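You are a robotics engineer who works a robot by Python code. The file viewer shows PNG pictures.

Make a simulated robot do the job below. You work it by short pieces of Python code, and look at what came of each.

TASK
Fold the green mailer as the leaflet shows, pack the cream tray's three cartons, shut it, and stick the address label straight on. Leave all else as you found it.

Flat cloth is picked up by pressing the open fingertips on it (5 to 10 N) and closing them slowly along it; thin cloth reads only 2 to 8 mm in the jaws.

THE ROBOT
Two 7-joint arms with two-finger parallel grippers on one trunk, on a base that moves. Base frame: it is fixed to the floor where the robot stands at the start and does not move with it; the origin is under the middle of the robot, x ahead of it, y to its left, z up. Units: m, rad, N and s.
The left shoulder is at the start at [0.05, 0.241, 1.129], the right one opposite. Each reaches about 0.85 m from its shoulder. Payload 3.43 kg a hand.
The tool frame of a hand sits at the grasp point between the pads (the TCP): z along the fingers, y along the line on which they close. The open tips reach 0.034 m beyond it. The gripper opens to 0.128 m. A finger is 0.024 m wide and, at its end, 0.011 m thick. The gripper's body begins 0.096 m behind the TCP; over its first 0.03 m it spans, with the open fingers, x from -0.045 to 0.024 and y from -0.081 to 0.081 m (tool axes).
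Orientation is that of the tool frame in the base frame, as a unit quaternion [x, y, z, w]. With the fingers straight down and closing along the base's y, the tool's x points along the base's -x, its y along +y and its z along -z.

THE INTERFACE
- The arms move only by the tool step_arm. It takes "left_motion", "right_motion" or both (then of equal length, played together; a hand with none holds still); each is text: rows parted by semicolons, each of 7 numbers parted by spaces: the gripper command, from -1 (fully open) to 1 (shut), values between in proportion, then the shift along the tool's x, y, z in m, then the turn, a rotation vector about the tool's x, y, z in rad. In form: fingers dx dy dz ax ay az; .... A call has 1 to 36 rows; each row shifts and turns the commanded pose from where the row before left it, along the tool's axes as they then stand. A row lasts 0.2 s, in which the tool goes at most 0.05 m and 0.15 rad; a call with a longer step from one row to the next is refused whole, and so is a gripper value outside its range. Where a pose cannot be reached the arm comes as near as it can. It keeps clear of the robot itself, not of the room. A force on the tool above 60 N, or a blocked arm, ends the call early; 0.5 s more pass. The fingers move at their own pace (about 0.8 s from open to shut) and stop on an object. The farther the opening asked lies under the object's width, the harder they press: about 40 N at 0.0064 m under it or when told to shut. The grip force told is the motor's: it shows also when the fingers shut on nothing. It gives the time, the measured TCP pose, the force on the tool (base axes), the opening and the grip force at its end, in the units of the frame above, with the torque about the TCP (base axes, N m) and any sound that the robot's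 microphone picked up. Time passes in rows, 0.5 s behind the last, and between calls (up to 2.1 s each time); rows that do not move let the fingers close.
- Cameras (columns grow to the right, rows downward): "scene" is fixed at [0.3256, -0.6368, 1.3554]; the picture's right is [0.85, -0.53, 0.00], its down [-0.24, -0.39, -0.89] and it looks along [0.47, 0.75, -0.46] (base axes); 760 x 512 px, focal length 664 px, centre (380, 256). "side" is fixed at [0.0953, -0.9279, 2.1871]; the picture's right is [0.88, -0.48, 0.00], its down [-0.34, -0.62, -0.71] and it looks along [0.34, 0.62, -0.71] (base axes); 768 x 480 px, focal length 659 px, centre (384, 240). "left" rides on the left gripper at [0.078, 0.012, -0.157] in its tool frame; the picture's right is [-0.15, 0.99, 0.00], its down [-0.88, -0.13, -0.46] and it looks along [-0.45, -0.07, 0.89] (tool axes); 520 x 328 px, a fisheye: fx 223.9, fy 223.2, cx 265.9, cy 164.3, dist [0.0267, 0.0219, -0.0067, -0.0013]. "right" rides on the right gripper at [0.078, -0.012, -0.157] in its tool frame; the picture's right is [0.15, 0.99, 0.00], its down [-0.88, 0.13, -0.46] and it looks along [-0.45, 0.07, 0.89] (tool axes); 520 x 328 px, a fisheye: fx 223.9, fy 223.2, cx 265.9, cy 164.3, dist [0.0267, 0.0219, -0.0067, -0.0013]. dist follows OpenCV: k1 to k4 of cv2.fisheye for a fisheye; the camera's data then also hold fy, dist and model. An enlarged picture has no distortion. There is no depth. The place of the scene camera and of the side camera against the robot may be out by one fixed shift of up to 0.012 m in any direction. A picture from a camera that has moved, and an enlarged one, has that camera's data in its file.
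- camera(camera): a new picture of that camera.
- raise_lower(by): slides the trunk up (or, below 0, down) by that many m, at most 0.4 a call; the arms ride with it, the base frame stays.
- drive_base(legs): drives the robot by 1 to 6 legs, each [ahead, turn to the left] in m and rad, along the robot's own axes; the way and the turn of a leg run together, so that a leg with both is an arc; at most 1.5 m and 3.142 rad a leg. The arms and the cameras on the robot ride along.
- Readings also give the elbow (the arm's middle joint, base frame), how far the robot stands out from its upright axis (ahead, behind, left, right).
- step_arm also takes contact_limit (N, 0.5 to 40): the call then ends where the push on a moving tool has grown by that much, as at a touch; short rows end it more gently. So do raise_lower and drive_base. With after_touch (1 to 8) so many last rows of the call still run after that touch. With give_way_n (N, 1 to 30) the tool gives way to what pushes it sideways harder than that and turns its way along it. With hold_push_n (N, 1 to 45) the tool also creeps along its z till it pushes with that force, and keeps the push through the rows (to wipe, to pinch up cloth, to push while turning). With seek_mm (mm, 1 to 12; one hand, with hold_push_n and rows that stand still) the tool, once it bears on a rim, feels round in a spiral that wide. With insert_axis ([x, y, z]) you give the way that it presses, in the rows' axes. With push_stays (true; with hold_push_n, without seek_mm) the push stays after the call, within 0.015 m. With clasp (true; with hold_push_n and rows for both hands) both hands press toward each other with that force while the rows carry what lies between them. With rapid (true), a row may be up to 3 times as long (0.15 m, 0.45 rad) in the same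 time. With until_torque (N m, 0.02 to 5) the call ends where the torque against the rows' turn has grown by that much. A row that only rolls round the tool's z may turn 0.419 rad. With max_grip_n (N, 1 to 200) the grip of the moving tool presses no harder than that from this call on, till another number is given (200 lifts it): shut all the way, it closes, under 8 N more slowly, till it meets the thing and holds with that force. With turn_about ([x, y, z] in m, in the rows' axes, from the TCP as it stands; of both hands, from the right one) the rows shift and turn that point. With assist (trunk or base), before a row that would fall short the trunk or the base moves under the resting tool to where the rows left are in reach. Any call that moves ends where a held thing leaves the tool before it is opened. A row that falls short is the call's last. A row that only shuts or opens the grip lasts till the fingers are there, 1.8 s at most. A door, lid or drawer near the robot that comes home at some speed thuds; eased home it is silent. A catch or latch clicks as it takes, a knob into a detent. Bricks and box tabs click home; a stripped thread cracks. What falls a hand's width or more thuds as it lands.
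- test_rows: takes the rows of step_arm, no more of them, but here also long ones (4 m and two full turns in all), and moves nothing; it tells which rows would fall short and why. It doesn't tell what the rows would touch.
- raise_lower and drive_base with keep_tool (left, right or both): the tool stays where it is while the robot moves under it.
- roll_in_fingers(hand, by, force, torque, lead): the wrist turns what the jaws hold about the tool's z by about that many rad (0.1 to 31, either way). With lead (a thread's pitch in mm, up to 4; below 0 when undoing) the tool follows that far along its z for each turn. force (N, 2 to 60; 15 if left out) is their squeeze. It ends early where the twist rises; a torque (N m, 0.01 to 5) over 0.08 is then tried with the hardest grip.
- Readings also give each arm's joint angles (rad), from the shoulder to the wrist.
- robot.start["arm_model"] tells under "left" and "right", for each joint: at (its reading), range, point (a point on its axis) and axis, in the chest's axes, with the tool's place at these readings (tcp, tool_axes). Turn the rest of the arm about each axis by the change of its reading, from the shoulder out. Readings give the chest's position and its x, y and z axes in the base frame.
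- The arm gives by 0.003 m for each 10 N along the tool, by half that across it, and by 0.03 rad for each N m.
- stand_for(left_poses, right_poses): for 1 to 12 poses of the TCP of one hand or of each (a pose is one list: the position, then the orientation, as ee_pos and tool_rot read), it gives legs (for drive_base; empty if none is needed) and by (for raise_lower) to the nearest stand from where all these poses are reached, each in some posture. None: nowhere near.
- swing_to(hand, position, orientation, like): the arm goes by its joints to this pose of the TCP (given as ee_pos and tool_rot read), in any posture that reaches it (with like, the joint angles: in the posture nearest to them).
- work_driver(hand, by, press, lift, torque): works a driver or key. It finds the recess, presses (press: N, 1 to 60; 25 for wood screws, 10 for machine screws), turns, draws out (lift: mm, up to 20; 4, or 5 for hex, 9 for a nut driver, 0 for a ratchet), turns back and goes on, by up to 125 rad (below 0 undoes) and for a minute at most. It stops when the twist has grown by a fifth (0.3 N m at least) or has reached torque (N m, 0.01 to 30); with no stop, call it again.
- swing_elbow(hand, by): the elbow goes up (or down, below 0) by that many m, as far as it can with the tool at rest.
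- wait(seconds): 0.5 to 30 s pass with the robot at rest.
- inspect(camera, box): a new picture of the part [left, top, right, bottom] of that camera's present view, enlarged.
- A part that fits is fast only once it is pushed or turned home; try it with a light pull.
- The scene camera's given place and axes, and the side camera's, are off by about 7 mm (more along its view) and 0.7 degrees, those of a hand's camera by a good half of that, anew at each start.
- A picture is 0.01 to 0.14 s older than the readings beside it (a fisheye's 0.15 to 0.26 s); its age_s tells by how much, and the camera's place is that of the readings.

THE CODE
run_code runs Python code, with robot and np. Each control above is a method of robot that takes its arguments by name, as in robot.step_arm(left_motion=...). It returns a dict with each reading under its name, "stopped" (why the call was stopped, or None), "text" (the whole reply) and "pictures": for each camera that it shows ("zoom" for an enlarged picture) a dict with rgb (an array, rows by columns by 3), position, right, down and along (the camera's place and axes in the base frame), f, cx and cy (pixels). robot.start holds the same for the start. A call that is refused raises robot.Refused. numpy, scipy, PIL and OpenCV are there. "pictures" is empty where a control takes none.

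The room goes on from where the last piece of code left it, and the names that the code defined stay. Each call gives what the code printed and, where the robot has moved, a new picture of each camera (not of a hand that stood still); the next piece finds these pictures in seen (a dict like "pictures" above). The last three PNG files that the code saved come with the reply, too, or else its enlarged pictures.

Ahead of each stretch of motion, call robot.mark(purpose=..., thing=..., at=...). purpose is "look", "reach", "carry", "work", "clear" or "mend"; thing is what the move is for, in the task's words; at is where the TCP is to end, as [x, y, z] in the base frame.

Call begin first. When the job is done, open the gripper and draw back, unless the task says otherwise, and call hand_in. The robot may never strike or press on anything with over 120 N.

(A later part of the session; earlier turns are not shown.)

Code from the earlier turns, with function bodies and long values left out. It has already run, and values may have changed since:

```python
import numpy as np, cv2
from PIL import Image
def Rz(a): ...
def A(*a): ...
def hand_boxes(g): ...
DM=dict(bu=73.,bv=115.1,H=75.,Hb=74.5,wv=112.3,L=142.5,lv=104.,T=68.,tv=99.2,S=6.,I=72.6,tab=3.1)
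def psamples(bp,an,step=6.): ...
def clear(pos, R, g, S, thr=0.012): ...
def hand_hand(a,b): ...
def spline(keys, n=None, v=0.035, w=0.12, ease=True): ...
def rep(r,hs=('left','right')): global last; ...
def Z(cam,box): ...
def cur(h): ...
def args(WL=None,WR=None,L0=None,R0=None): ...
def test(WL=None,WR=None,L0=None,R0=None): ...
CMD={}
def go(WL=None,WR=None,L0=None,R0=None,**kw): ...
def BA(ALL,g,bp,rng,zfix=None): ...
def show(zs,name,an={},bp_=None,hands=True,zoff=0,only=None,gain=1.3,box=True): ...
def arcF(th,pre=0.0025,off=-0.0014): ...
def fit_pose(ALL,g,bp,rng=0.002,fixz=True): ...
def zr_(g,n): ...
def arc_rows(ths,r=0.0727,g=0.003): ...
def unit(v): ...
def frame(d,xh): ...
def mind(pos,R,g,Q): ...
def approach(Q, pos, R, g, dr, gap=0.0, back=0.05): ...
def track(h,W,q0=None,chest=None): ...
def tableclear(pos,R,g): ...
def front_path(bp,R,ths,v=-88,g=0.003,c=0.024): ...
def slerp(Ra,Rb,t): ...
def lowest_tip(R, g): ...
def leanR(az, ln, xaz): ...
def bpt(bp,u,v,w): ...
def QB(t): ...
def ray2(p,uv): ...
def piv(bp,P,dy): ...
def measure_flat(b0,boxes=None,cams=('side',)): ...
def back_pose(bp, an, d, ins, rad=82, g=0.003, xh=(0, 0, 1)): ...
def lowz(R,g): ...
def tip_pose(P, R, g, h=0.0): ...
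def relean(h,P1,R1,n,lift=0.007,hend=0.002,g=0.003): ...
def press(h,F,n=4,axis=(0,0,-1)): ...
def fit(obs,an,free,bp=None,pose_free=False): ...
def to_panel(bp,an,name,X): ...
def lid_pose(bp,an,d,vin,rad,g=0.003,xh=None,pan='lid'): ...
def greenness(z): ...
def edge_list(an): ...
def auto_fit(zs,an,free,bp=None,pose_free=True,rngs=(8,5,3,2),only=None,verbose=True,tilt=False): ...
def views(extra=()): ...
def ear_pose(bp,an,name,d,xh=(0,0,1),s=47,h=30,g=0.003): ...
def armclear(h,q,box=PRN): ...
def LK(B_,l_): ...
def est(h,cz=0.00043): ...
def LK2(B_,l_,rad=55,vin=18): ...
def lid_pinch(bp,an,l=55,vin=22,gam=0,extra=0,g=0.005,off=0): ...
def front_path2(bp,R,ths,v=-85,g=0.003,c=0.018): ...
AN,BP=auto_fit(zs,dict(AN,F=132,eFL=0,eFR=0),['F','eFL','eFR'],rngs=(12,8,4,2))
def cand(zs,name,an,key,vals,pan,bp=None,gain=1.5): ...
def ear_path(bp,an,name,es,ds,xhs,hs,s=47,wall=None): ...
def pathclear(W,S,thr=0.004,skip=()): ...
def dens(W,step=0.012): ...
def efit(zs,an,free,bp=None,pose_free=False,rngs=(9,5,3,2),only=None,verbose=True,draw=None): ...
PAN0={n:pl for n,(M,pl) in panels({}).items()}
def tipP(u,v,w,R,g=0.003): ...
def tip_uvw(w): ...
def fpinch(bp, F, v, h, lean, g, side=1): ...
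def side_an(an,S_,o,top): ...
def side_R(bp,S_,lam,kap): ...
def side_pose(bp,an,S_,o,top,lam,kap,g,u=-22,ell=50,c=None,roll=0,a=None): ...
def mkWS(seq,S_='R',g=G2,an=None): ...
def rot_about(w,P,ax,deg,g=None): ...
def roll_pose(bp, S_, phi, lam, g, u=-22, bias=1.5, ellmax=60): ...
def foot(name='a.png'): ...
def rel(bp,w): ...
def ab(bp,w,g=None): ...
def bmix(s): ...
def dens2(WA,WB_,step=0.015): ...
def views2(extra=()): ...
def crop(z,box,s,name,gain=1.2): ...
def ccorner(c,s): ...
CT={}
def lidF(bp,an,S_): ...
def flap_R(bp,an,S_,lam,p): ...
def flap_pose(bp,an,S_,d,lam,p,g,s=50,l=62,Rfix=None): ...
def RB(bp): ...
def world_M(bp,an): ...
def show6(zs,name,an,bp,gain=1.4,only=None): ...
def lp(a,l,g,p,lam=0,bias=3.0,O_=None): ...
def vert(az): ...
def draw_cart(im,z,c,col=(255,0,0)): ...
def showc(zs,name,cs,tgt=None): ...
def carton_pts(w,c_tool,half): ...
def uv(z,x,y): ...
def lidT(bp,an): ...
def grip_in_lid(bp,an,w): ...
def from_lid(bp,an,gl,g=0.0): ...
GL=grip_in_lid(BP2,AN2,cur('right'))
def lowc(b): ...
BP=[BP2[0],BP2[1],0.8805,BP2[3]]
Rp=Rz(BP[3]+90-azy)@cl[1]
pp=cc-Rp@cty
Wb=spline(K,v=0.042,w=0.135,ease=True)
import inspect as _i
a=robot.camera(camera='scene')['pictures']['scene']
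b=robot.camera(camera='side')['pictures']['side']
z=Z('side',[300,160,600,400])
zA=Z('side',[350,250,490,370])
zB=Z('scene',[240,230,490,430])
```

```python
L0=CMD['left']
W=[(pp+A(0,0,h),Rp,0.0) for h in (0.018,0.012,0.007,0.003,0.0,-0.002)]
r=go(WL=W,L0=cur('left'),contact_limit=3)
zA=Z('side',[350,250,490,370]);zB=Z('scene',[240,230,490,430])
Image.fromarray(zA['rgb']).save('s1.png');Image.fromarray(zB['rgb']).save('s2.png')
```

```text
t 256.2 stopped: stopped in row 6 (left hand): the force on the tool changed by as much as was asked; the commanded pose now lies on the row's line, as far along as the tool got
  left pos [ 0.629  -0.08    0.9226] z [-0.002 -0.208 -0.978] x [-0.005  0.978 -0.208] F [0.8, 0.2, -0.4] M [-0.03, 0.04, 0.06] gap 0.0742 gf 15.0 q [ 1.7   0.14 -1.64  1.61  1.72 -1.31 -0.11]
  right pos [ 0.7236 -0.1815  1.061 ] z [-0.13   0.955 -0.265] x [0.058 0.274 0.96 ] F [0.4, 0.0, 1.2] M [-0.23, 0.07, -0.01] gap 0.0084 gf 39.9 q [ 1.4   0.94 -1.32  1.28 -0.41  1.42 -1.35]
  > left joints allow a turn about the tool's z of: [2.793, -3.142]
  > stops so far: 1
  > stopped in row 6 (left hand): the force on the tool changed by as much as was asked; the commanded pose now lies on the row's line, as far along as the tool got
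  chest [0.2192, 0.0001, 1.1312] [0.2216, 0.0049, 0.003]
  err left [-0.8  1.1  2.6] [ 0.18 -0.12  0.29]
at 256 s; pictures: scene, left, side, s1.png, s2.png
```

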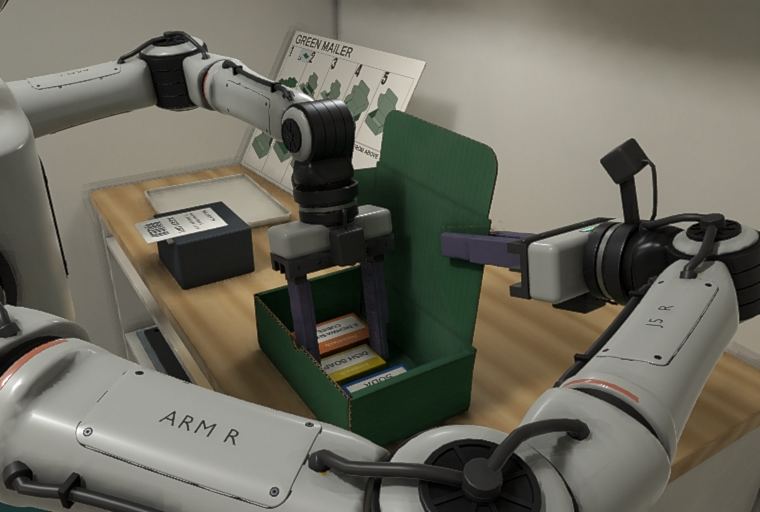

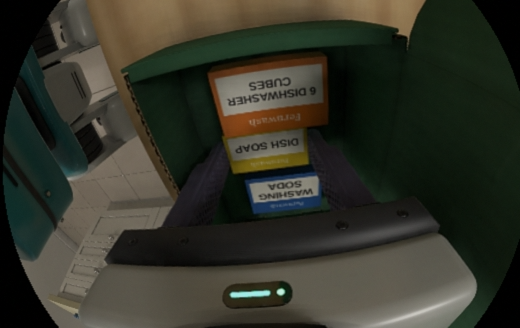

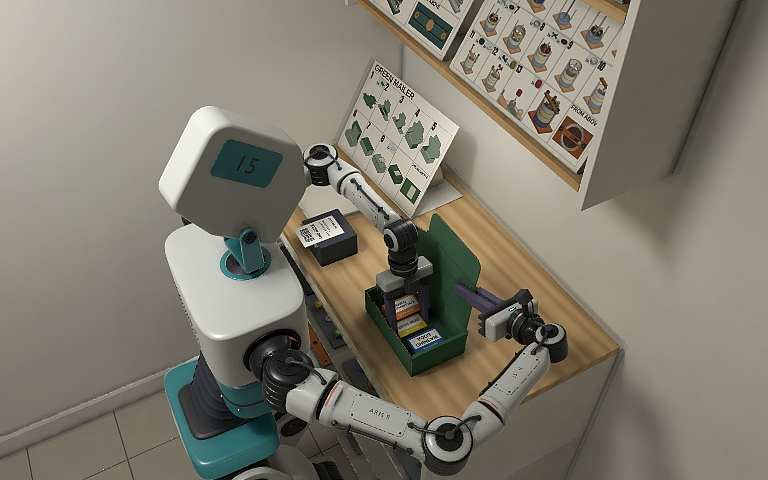

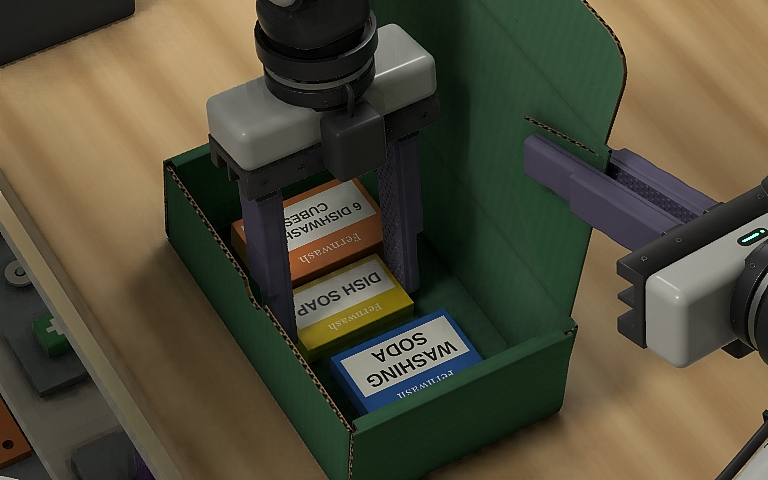

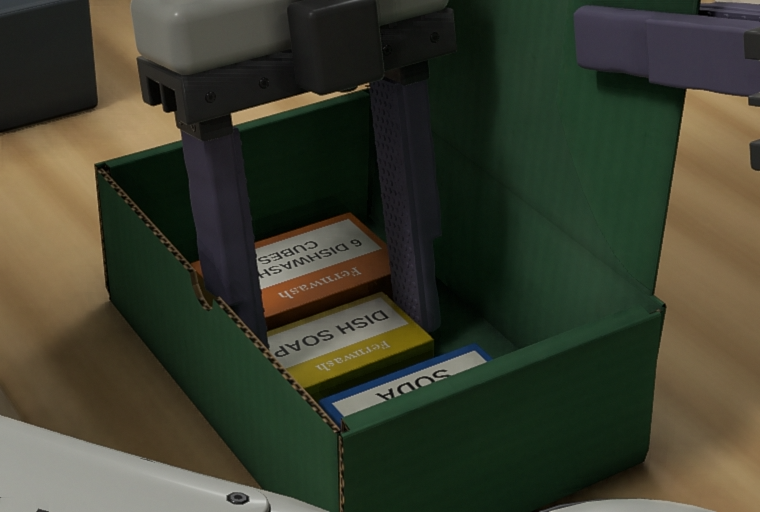

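```python
print(np.round(PAN0['dL'],1).tolist()); print(np.round(PAN0['tuck'],1).tolist()); print(np.round(PAN0['lid'],1).tolist())
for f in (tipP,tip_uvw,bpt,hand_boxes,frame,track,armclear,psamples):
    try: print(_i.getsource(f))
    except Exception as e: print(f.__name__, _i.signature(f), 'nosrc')
print(hand_boxes(0.0))
zs=views2()
AN2,BP2=efit(zs,AN,['B','lid','tuck','dL','F'],pose_free=True,rngs=(5,3,2),only=['B','lid','tuck','dL','F','oR','oL'])
print(GL, grip_in_lid(BP2,AN2,cur('right')))
```

```text
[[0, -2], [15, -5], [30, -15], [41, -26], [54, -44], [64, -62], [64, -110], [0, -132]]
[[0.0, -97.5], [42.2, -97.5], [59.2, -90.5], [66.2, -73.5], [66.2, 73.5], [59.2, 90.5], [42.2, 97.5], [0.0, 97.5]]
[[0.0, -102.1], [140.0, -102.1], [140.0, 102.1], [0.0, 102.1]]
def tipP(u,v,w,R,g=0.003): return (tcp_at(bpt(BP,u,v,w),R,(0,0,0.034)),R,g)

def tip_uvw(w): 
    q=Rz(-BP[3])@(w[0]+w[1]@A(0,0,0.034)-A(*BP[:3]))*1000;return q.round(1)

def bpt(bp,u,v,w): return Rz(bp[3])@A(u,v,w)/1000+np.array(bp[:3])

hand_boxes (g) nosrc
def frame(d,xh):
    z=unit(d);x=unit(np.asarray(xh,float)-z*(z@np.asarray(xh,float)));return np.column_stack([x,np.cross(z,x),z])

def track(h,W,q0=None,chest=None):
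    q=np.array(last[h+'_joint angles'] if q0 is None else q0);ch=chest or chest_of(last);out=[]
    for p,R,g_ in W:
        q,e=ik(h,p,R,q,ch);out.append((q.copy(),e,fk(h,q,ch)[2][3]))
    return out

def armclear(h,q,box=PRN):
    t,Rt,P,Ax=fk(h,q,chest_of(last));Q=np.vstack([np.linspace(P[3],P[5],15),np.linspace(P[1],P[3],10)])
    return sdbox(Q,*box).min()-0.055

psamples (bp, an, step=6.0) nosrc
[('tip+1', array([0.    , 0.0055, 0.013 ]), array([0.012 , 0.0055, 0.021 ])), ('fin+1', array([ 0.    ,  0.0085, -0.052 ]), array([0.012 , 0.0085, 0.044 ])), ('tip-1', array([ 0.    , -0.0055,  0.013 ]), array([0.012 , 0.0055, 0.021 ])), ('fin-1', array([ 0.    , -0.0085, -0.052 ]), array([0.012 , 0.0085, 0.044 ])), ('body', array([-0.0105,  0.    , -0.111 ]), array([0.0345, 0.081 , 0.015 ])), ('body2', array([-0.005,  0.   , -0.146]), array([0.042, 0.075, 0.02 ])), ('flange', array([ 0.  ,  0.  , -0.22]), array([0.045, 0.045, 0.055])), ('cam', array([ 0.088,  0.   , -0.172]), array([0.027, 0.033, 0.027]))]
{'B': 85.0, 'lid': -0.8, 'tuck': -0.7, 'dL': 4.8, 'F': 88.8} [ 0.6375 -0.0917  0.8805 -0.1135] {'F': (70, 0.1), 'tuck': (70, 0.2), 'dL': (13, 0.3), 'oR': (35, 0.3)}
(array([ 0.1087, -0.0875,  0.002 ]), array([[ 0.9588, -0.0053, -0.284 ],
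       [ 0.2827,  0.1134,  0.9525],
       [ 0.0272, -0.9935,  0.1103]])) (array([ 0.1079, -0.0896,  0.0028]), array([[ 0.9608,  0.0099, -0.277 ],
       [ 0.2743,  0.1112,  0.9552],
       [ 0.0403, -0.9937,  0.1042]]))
at 256 s; pictures: 799_zoom.png, 800_zoom.png, 801_zoom.png
```

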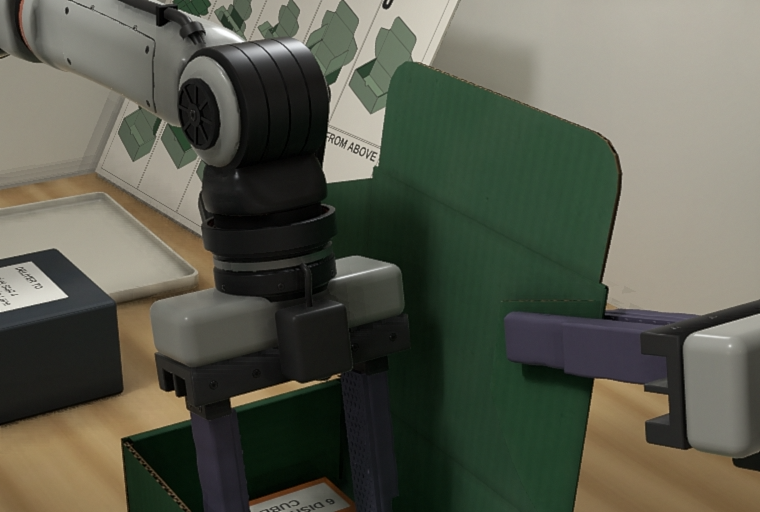

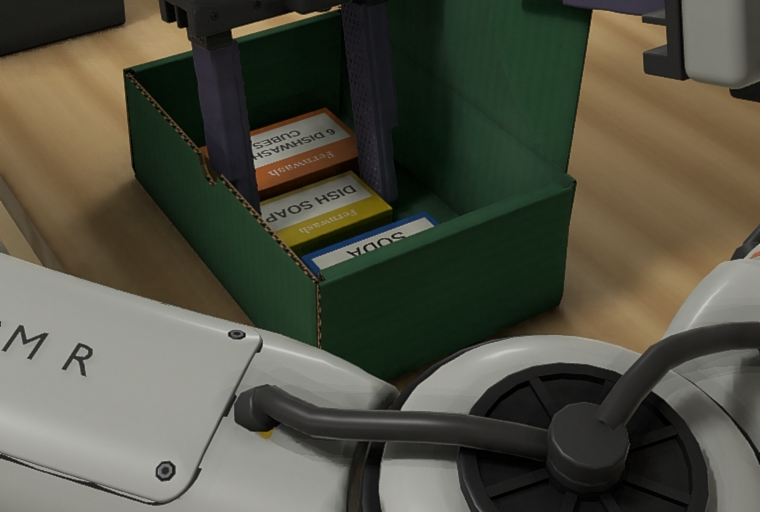

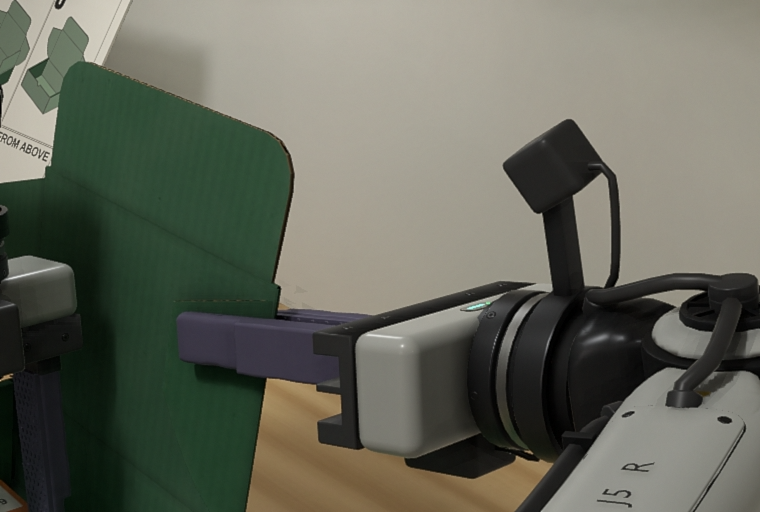

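```python
def RL_(p,yaw=0.0):
    # left rod pointing -v, pitched p deg down, camera underneath; yaw turns the pointing direction toward -u
    d=Rz(BP[3]-yaw)@A(0,-np.cos(np.radians(p)),-np.sin(np.radians(p)))
    return frame(d,Rz(BP[3]-yaw)@A(0,1,-1))
AN['B']=84.0;AN['lid']=1.0;AN['tuck']=-2;AN['dL']=2.5
R45=RL_(45);print(R45)
c=cur('left');print(tip_uvw(c))
S=psamples(BP,AN,3.)
G=0.002
PL=[flap_pose(BP,AN,'L',d,0,45,G,s=46,l=92,Rfix=R45) for d in (3,15,30,45,60,75,85,93)]
for (w,a,S_),d in zip(PL,(3,15,30,45,60,75,85,93)): print(d,tip_uvw(w),[(round(float(x[0]),1),x[1],x[2]) for x in clear(*w,S_,0.012)][:4])
g1=0.082
u0,v0,w0=tip_uvw(c)
K=[(c[0],c[1],g1),(c[0]+A(0,0.002,0.03),c[1],g1),tipP(u0,v0+12,78,c[1],g1),tipP(u0+2,v0+45,112,RL_(72),0.06),tipP(10,140,140,RL_(58),0.02),tipP(55,192,158,RL_(48),G),tipP(100,188,166,R45,G),tipP(110,165,167,R45,G)]
t0=tip_uvw(PL[0][0]);K.append(tipP(t0[0]+5,t0[1]+2,t0[2],R45,G))
WA=spline(K,v=0.035,w=0.11)
print(len(WA))
for w in WA: print(tip_uvw(w),round(w[2],3))
print(pathclear(dens([K[0]]+WA,0.006),S,0.008))
tr=track('left',WA+[x[0] for x in PL]);print([(q.round(2).tolist(),round(float(np.max(e)),4)) for q,e,_ in tr[::4]])
print(min(hand_hand(w,cur('right'))[0] for w in WA))
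test(WL=[K[0]]*3+WA+[x[0] for x in PL][:36-3-len(WA)])
```

```text
[[ 0.0018  1.     -0.0018]
 [ 0.7071 -0.0025 -0.7071]
 [-0.7071  0.     -0.7071]]
[-7.5  5.5  8.8]
3 [100.1 148.2 164.4] [(0.0, 'tip-1', 'dL')]
15 [ 91.6 147.6 165.1] [(0.0, 'tip-1', 'dL')]
30 [ 82.  145.1 166. ] [(0.1, 'tip-1', 'dL'), (11.2, 'tip+1', 'dL')]
45 [ 72.5 140.2 166.8] [(0.0, 'tip-1', 'dL'), (9.0, 'tip+1', 'dL')]
60 [ 64.2 132.9 167.5] [(0.0, 'tip-1', 'dL'), (6.3, 'tip+1', 'dL')]
75 [ 57.6 123.4 168.1] [(0.0, 'tip-1', 'dL'), (3.3, 'tip+1', 'dL')]
85 [ 51.7 116.1 168.4] [(0.0, 'tip-1', 'dL'), (1.0, 'tip+1', 'dL')]
93 [ 46.  109.8 168.5] [(-0.3, 'tip+1', 'dL'), (0.0, 'tip-1', 'dL')]
14
[-7.5  5.8 18.7] 0.082
[-7.5  7.9 41.6] 0.082
[-7.5 15.4 72.9] 0.082
[-6.8 31.8 98.2] 0.071
[ -5.   56.5 115. ] 0.057
[ -1.8  84.2 124.9] 0.044
[  3.3 113.9 132.7] 0.032
[ 10.3 141.  140.3] 0.02
[ 25.1 170.  148.3] 0.012
[ 47.7 190.9 155.9] 0.004
[ 78.  190.8 162.5] 0.002
[104.5 183.6 166.5] 0.002
[109.2 159.4 166.5] 0.002
[105.1 150.2 164.4] 0.002
[(0, [(4.7, 'tip+1', 'base'), (5.0, 'tip-1', 'base')]), (1, [(5.8, 'fin-1', 'F')]), (2, [(5.9, 'fin-1', 'F')]), (3, [(6.1, 'fin-1', 'F')]), (4, [(6.2, 'fin-1', 'F')]), (5, [(6.5, 'fin-1', 'F')]), (66, [(7.4, 'tip-1', 'dL')]), (67, [(7.3, 'tip-1', 'dL')]), (68, [(7.8, 'tip-1', 'dL')]), (71, [(6.9, 'tip-1', 'dL')]), (72, [(4.6, 'tip-1', 'dL')])]
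[([1.71, 0.15, -1.63, 1.61, 1.73, -1.32, -0.11], 0.0001), ([1.8, 0.39, -1.46, 1.73, 1.88, -1.4, -0.19], 0.0), ([1.65, 0.86, -1.3, 1.81, 2.05, -1.34, -0.58], 0.0), ([1.6, 0.71, -1.27, 1.42, 2.13, -1.35, -0.83], 0.0), ([1.6, 0.75, -1.27, 1.56, 2.12, -1.3, -0.74], 0.0002), ([1.61, 0.75, -1.28, 1.7, 2.09, -1.23, -0.62], 0.0002)]
45
TEST: every row is in reach
at 256 s; pictures: scene, side
```

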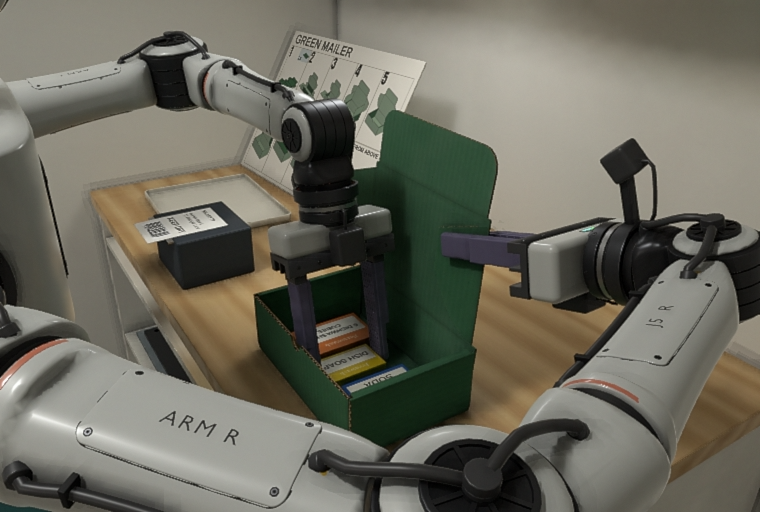

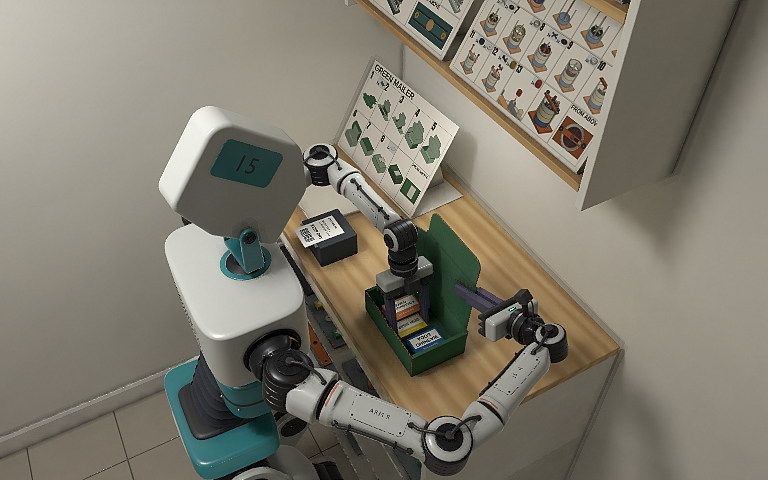

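```python
K1=[(c[0],c[1],g1),(c[0]+A(0,0.002,0.035),c[1],g1),tipP(u0,v0+14,92,c[1],g1)]
W1=[(c[0],c[1],g1)]*3+spline(K1,v=0.03,w=0.11)
K2=[K1[-1],tipP(u0+2,v0+55,120,RL_(70),0.04),tipP(12,145,142,RL_(57),0.006),tipP(58,196,158,RL_(48),G),tipP(103,190,166,R45,G),tipP(114,166,167,R45,G),tipP(t0[0]+6,t0[1]+2,t0[2],R45,G)]
W2=spline(K2,v=0.035,w=0.11)
print(len(W1),len(W2),pathclear(dens(W1+W2,0.006),S,0.006))
robot.mark(purpose='clear',thing='yellow carton',at=W1[-1][0].tolist())
r=go(WL=W1)
if r['stopped'] is None:
    robot.mark(purpose='reach',thing="mailer's left dust flap",at=W2[-1][0].tolist())
    r=go(WL=W2,L0=CMD['left'])
zs=views2()
AN2,BP2=efit(zs,AN,['B','lid','tuck','dL','F'],pose_free=True,rngs=(5,3,2),only=['B','lid','tuck','dL','F','oR','oL'])
show([zs[0],zs[2]],'s1.png',AN2,BP2,only=['B','lid','tuck','dL','F','oR','oL'])
```

```text
7 11 [(0, [(4.7, 'tip+1', 'base'), (5.0, 'tip-1', 'base')]), (1, [(5.8, 'fin-1', 'F')]), (2, [(5.9, 'fin-1', 'F')]), (73, [(5.6, 'tip-1', 'dL')])]
t 258.9 stopped: None
  left pos [ 0.6302 -0.0663  1.0059] z [-0.002 -0.208 -0.978] x [-0.005  0.978 -0.208] F [-0.1, 0.0, -0.8] M [-0.01, -0.02, -0.01] gap 0.0823 gf 0.0 q [ 1.82  0.18 -1.52  1.59  1.85 -1.45 -0.14]
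  right pos [ 0.7236 -0.1815  1.0609] z [-0.131  0.955 -0.266] x [0.058 0.275 0.96 ] F [-0.3, 1.0, 0.7] M [-0.21, 0.09, -0.05] gap 0.0084 gf 39.6 q [ 1.4   0.94 -1.32  1.28 -0.41  1.42 -1.35]
  > left joints allow a turn about the tool's z of: [2.793, -3.665]
  > stops so far: 1
  chest [0.2192, 0.0002, 1.1308] [0.2216, 0.0049, 0.003]
  err left [ 1.1 -0.3  0.1] [0. 0. 0.]
t 262.4 stopped: None
  left pos [0.7487 0.0899 1.069 ] z [-0.009 -0.692 -0.722] x [ 0.003  0.722 -0.692] F [2.9, 21.3, -1.2] M [0.41, -0.03, -0.24] gap 0.0176 gf 0.1 q [ 1.61  0.69 -1.27  1.4   2.11 -1.38 -0.83]
  right pos [ 0.7257 -0.1911  1.0613] z [-0.122  0.957 -0.263] x [0.061 0.272 0.96 ] F [-0.8, -20.8, 1.0] M [0.16, -0.07, 0.06] gap 0.0084 gf 40.3 q [ 1.4   0.95 -1.32  1.26 -0.41  1.44 -1.35]
  > left joints allow a turn about the tool's z of: [2.269, -4.189]
  > stops so far: 1
  chest [0.2198, -0.0008, 1.1286] [0.2216, 0.0049, 0.003]
  err left [5.7 8.6 0.1] [ 1.23  0.25 -0.31]
{'B': 78.9, 'lid': 6.9, 'tuck': -7.6, 'dL': -18.6, 'F': 95.6} [ 0.6306 -0.0975  0.8805 -0.0001] {'F': (44, 0.4), 'tuck': (49, 0.3), 'dL': (17, 0.3), 'oR': (2, 0.7), 'oL': (1, 0.3)}
at 263 s; pictures: scene, right, left, side, s1.png
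```

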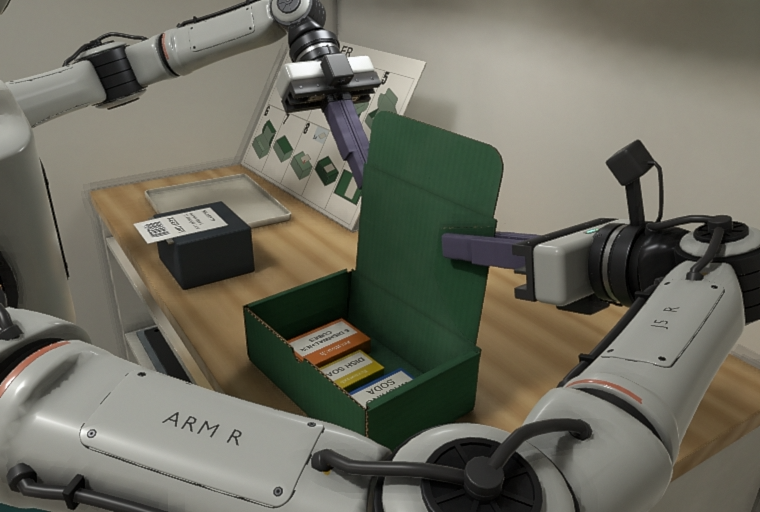

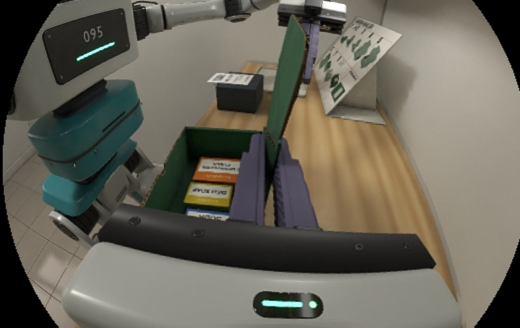

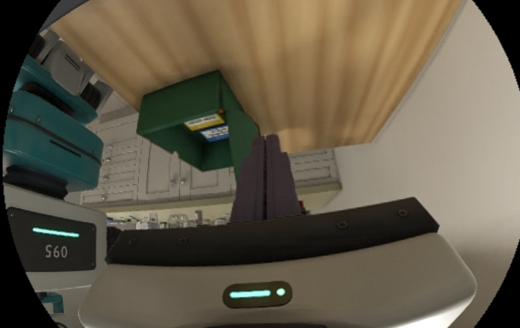

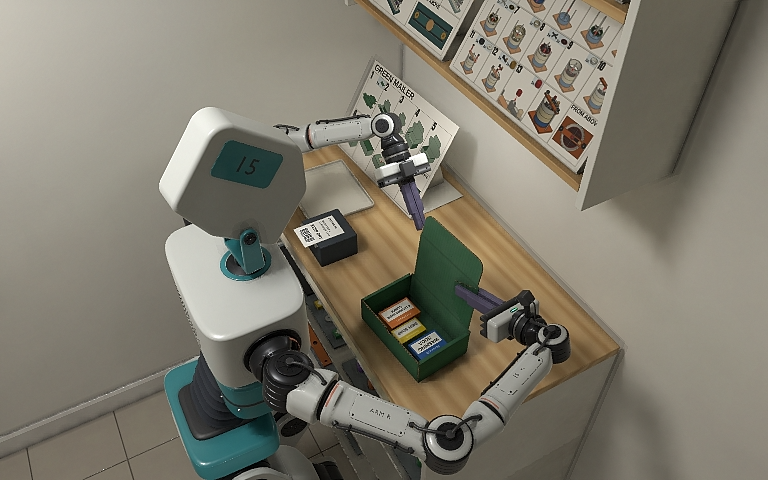

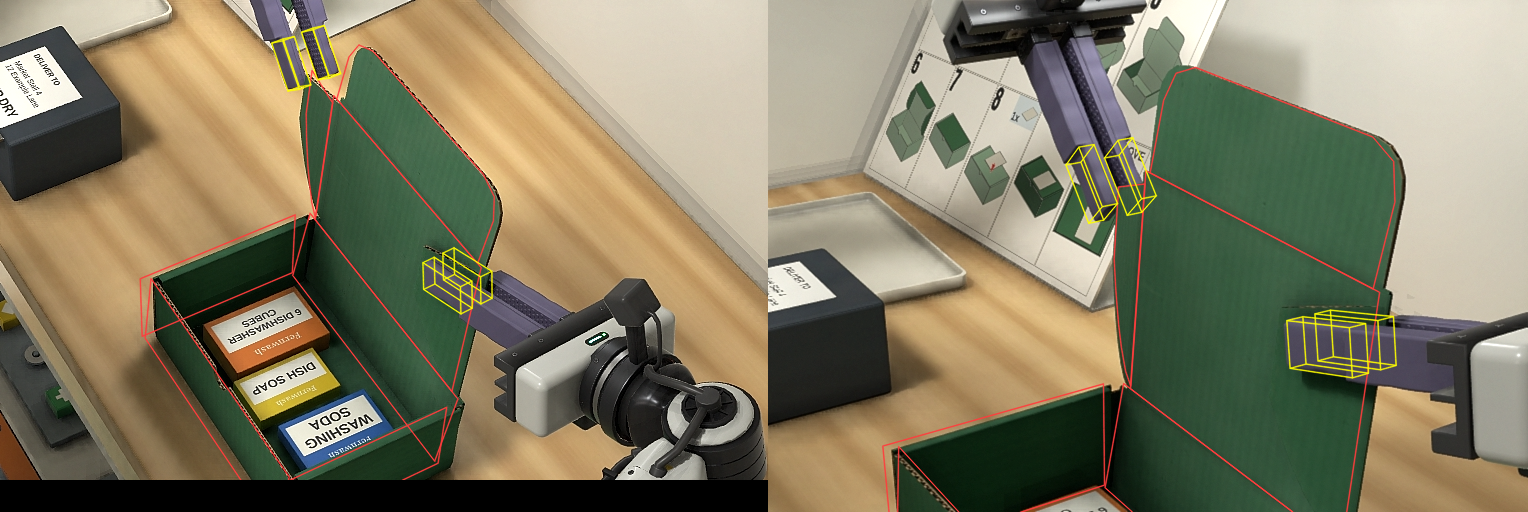

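```python
r=rep(robot.wait(seconds=0.5))
zs=views2()
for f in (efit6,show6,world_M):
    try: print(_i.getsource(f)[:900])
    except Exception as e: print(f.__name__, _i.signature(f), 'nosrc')
Image.fromarray(np.hstack([zs[0]['rgb'],zs[1]['rgb']])).save('s1.png')
Image.fromarray(np.hstack([zs[2]['rgb'],zs[3]['rgb']])).save('s2.png')
zl=Z('left',[120,40,360,200]);zr=Z('right',[150,0,400,220])
Image.fromarray(np.hstack([cv2.resize(zl['rgb'],(760,500)),cv2.resize(zr['rgb'],(570,500))])).save('s3.png')
```

```text
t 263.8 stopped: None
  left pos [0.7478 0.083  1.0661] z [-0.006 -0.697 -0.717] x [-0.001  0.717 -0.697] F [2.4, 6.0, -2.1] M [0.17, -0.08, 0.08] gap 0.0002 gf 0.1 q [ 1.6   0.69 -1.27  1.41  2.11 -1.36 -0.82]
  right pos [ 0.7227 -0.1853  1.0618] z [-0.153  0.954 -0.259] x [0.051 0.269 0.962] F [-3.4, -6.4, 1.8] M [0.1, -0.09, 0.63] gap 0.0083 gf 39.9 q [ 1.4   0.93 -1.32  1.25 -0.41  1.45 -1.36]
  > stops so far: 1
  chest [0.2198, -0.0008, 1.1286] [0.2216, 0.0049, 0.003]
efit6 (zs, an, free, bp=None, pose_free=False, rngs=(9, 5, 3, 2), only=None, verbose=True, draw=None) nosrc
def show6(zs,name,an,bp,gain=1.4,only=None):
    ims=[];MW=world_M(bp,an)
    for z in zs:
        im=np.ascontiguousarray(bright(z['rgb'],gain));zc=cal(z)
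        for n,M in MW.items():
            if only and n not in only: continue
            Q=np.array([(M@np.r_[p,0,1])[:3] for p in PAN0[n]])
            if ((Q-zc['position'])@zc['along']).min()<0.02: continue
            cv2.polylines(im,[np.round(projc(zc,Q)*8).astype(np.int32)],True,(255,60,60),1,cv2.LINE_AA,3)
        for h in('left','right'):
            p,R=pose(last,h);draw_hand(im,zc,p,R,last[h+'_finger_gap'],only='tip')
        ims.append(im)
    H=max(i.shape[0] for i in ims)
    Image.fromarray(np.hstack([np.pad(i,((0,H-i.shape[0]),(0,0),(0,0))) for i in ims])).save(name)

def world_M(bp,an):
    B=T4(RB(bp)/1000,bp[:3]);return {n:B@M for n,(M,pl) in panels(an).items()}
at 264 s; pictures: scene, side, s1.png, s2.png, s3.png
```

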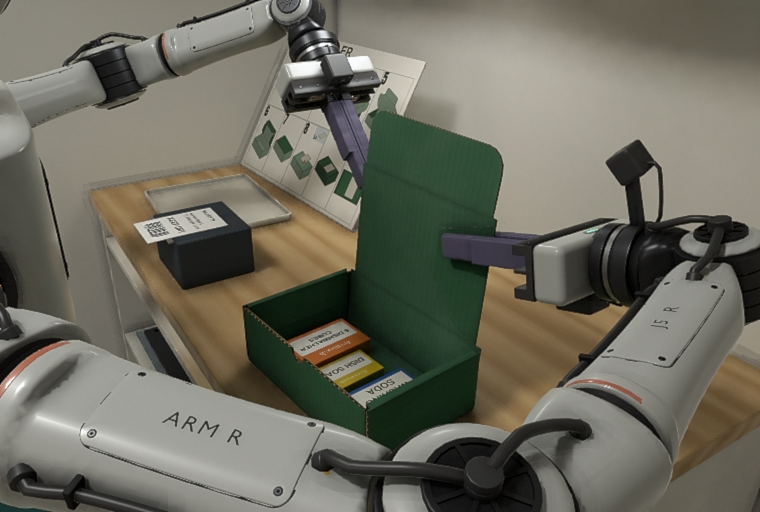

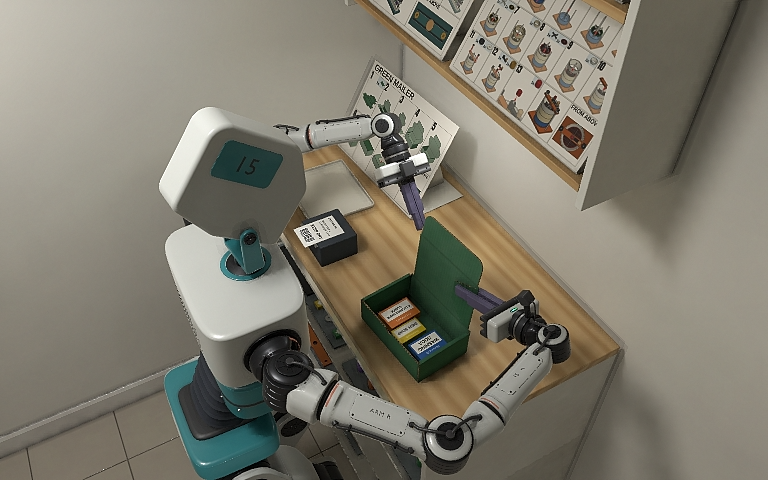

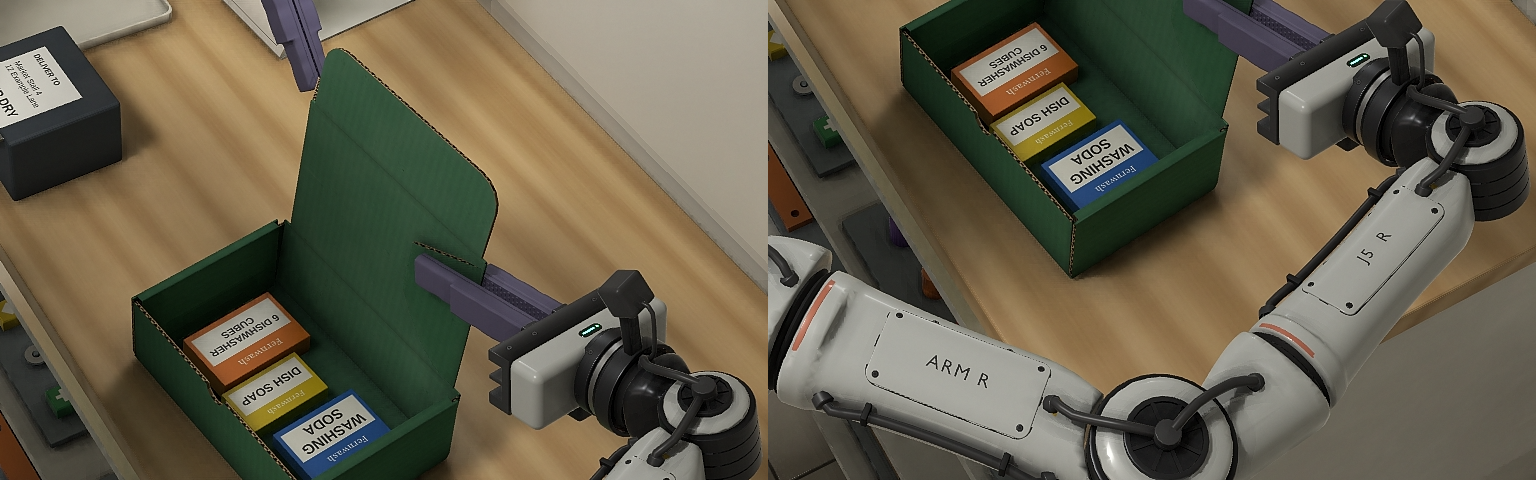

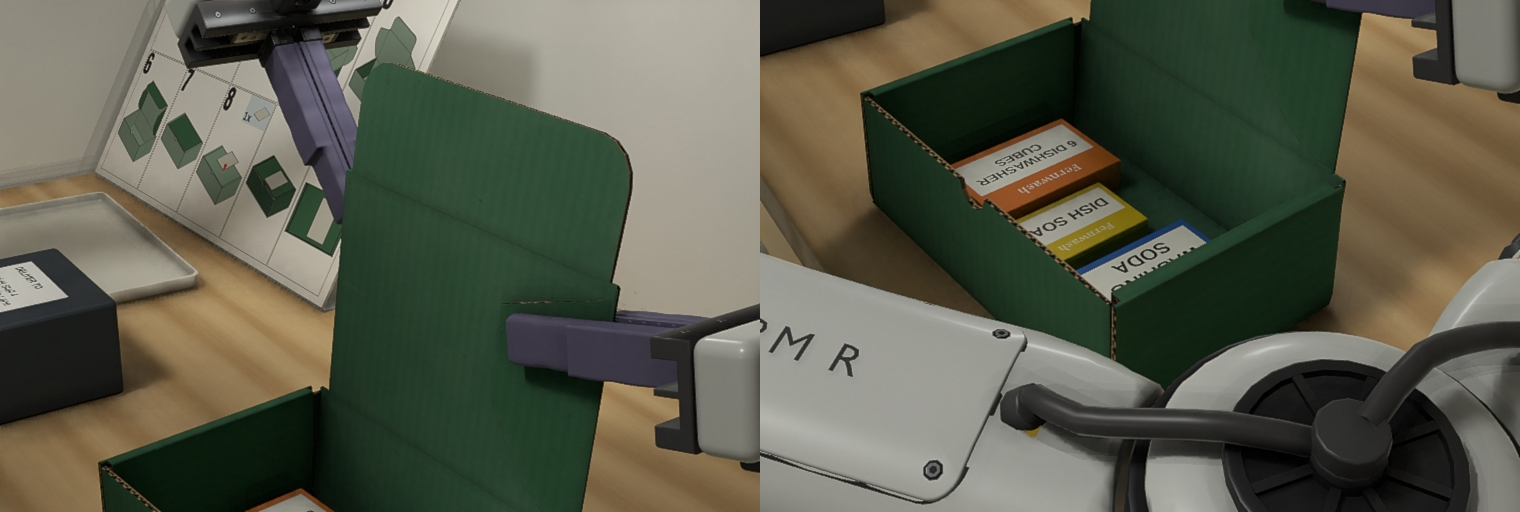

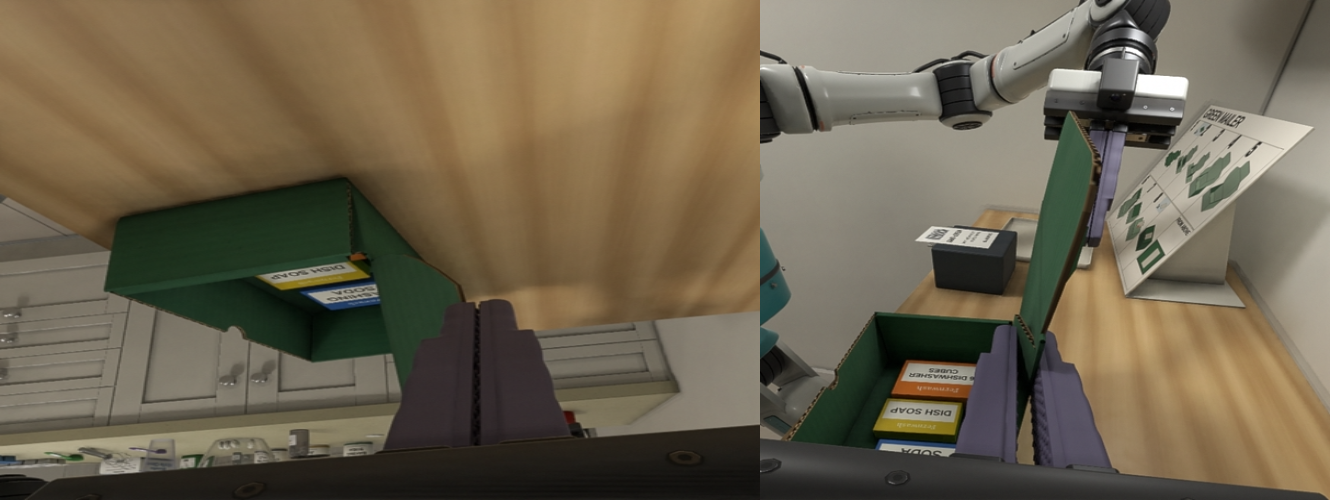

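```python
bp0=[0.630,-0.098,0.8805,7.0]
an=dict(AN);an['dL']=-45
an,bp=efit(zs,an,['B','lid','tuck','F'],bp=bp0,pose_free=True,rngs=(12,7,4,2),only=['B','lid','tuck','F','oR','oL'])
zl=Z('left',[200,60,330,200]);zr=Z('right',[255,10,345,170])
an,bp=efit(zs+[zl,zr],an,['dL'],bp=bp,rngs=(15,9,5,3),only=['dL'])
show6([zs[0],zs[3]],'s1.png',an,bp,only=['B','lid','tuck','F','oR','oL','dL'])
show6([zl,zr],'s2.png',an,bp,only=['B','lid','tuck','F','oR','oL','dL'])
print(grip_in_lid(bp,an,cur('right')))
```

```text
{'B': 83.4, 'lid': 0.0, 'tuck': 1.1, 'F': 88.5} [ 0.6292 -0.1036  0.8805  6.8358] {'F': (67, 0.2), 'tuck': (69, 0.7), 'oR': (34, 0.3)}
{'dL': -37.9} [ 0.6292 -0.1036  0.8805  6.8358] {'dL': (1, 0.0)}
(array([ 0.1082, -0.0922,  0.0095]), array([[ 0.9649,  0.0252, -0.2613],
       [ 0.261 ,  0.0154,  0.9652],
       [ 0.0283, -0.9996,  0.0082]]))
at 264 s; pictures: s1.png, s2.png
```

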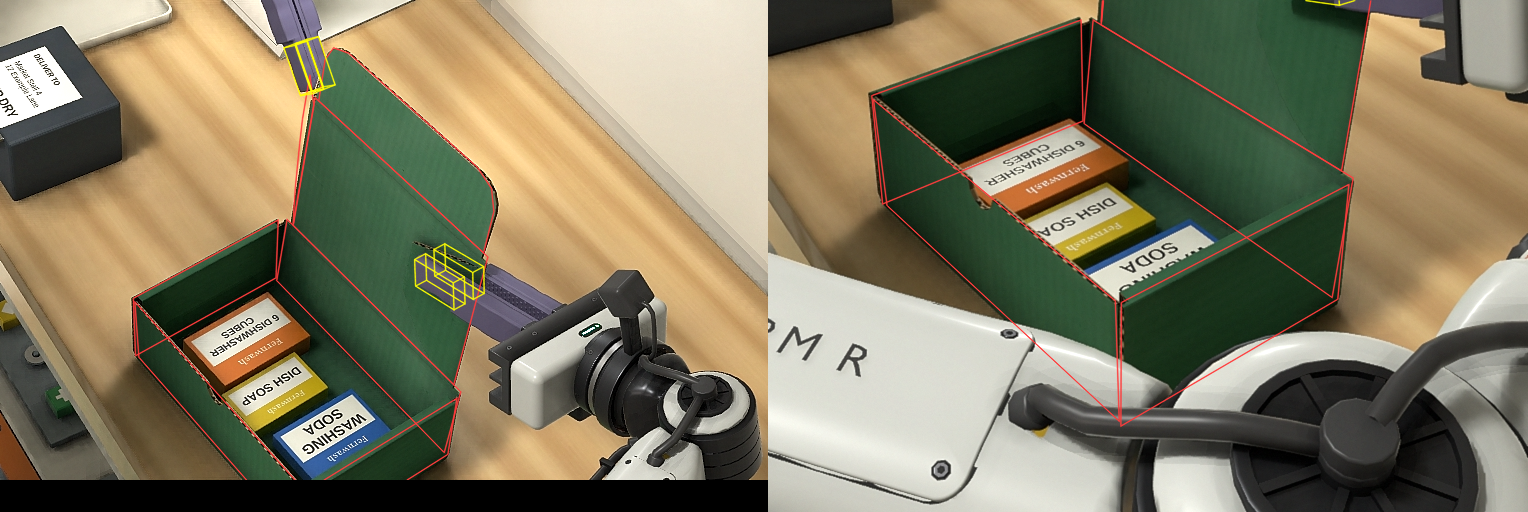

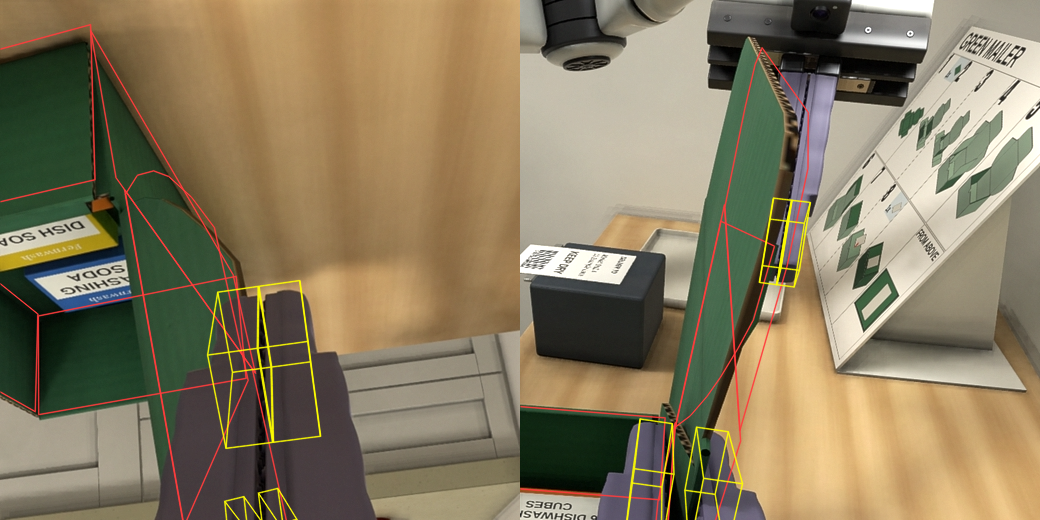

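```python
BP=list(bp);AN=dict(an);AN['dL']=-40
R45=RL_(45);c=cur('left');e=est('left');print(tip_uvw(c),tip_uvw(e),tip_uvw(CMD['left']))
u0,v0,w0=tip_uvw(e)
K=[(e[0],e[1],0.0),tipP(u0+1,v0+22,w0+2,slerp(e[1],R45,0.3),0.0),tipP(u0+12,192,w0+2,slerp(e[1],R45,0.6),0.0),tipP(148,182,w0+1,R45,0.0),tipP(151,162,w0,R45,0.0),tipP(144,152,w0,R45,0.0)]
W=spline(K,v=0.018,w=0.08)
for w in W: print(tip_uvw(w))
for d in(-40,-30,-20,-10,0):
    a=dict(AN);a['dL']=d;S=psamples(BP,a,2.)
    print(d,[round(float(min([x[0] for x in clear(*w,S,0.03)]+[30])),1) for w in W])
test(WL=W,L0=e)
```

```text
[136.9 147.7 161.2] [135.8 145.8 162.3] [132.  146.2 164.4]
[135.4 153.8 163.3]
[137.  168.8 164.3]
[144.4 186.5 164.3]
[148.1 188.7 163.9]
[149.3 173.  162.7]
[149.7 158.3 162.3]
[144.  152.  162.3]
-40 [-4.2, 7.9, 26.0, 28.1, 12.9, 4.1, -2.1]
-30 [-1.2, 2.6, 21.5, 24.9, 14.6, 12.7, 7.0]
-20 [9.4, 10.1, 23.7, 27.9, 23.2, 22.7, 17.1]
-10 [20.3, 20.8, 30.0, 30.0, 30.0, 30.0, 27.8]
0 [30.0, 30.0, 30.0, 30.0, 30.0, 30.0, 30.0]
TEST: every row is in reach
at 264 s; pictures: scene, side
```

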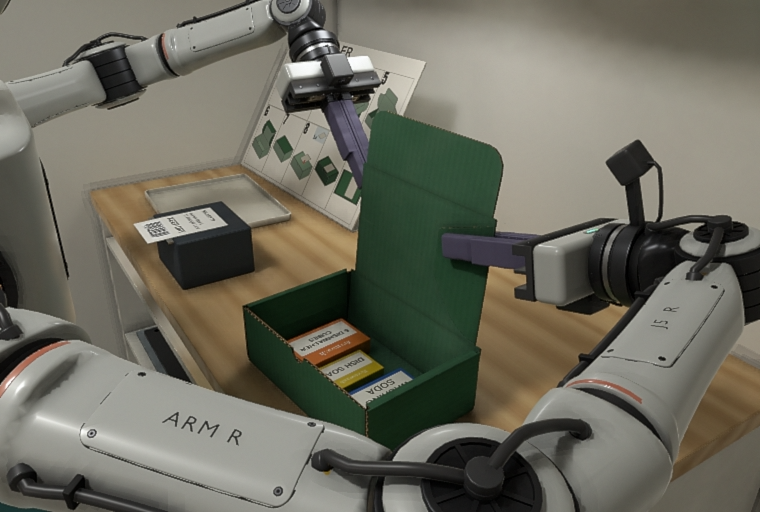

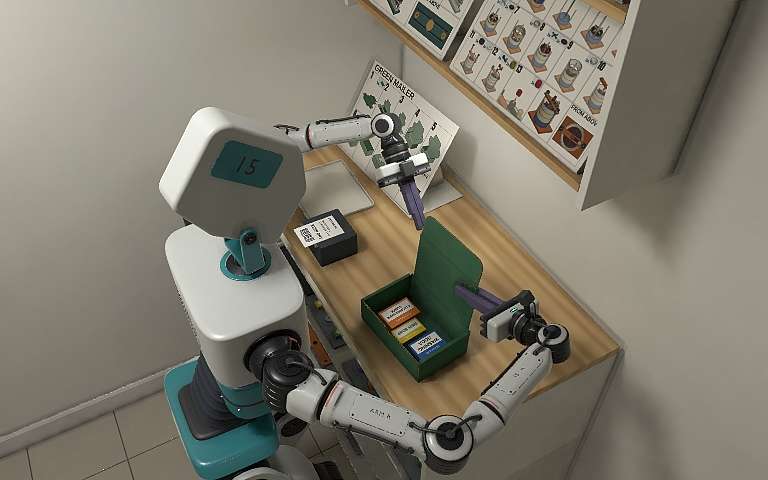

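```python
K=[CMD['left'],tipP(135,168,164,slerp(e[1],R45,0.3),0.0),tipP(141,184,164,slerp(e[1],R45,0.6),0.0),tipP(149,178,163,R45,0.0),tipP(150,163,163,R45,0.0),tipP(146,154,163,R45,0.0)]
W=spline(K,v=0.016,w=0.08)
robot.mark(purpose='mend',thing="mailer's left dust flap",at=W[-1][0].tolist())
r=go(WL=W,L0=CMD['left'],max_grip_n=200)
zs=views2();zl=Z('left',[200,60,330,200]);zr=Z('right',[255,10,345,170])
an=dict(AN);an['dL']=-20
an,bp=efit(zs,an,['B','lid','tuck','F'],bp=BP,pose_free=True,rngs=(12,7,4,2),only=['B','lid','tuck','F','oR','oL'])
an,bp=efit(zs+[zl,zr],an,['dL'],bp=bp,rngs=(15,9,5,3),only=['dL'])
show6([zs[0],zs[3]],'s1.png',an,bp,only=['B','lid','tuck','F','oR','oL','dL'])
show6([zl,zr],'s2.png',an,bp,only=['B','lid','tuck','F','oR','oL','dL'])
print(grip_in_lid(bp,an,cur('right')))
```

```text
t 265.4 stopped: None
  left pos [0.7543 0.0895 1.0681] z [ 0.082 -0.702 -0.708] x [-0.081  0.703 -0.707] F [0.1, -0.2, -0.3] M [-0.04, -0.02, 0.01] gap 0.0006 gf 0.1 q [ 1.61  0.74 -1.29  1.48  2.07 -1.27 -0.7 ]
  right pos [ 0.7245 -0.1798  1.0617] z [-0.131  0.954 -0.268] x [0.056 0.277 0.959] F [0.9, 0.2, 1.0] M [-0.3, -0.12, 0.06] gap 0.0084 gf 39.5 q [ 1.41  0.94 -1.32  1.28 -0.41  1.42 -1.35]
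  > left joints allow a turn about the tool's z of: [2.269, -4.014]
  > stops so far: 1
  chest [0.2197, -0.0007, 1.1283] [0.2216, 0.0049, 0.003]
  err left [ 1.3 -1.1  0.6] [ 0.05 -0.07 -0.23]
{'B': 84.0, 'lid': -0.0, 'tuck': -0.9, 'F': 88.6} [ 0.6323 -0.1004  0.8805  5.4648] {'F': (67, 0.1), 'tuck': (70, 0.2), 'oR': (37, 0.3)}
{'dL': -18.3} [ 0.6323 -0.1004  0.8805  5.4648] {'dL': (33, 0.6)}
(array([ 0.1083, -0.0878,  0.0065]), array([[ 0.9625,  0.0151, -0.2707],
       [ 0.2705,  0.0155,  0.9626],
       [ 0.0187, -0.9998,  0.0109]]))
at 265 s; pictures: scene, right, left, side, s1.png, s2.png
```

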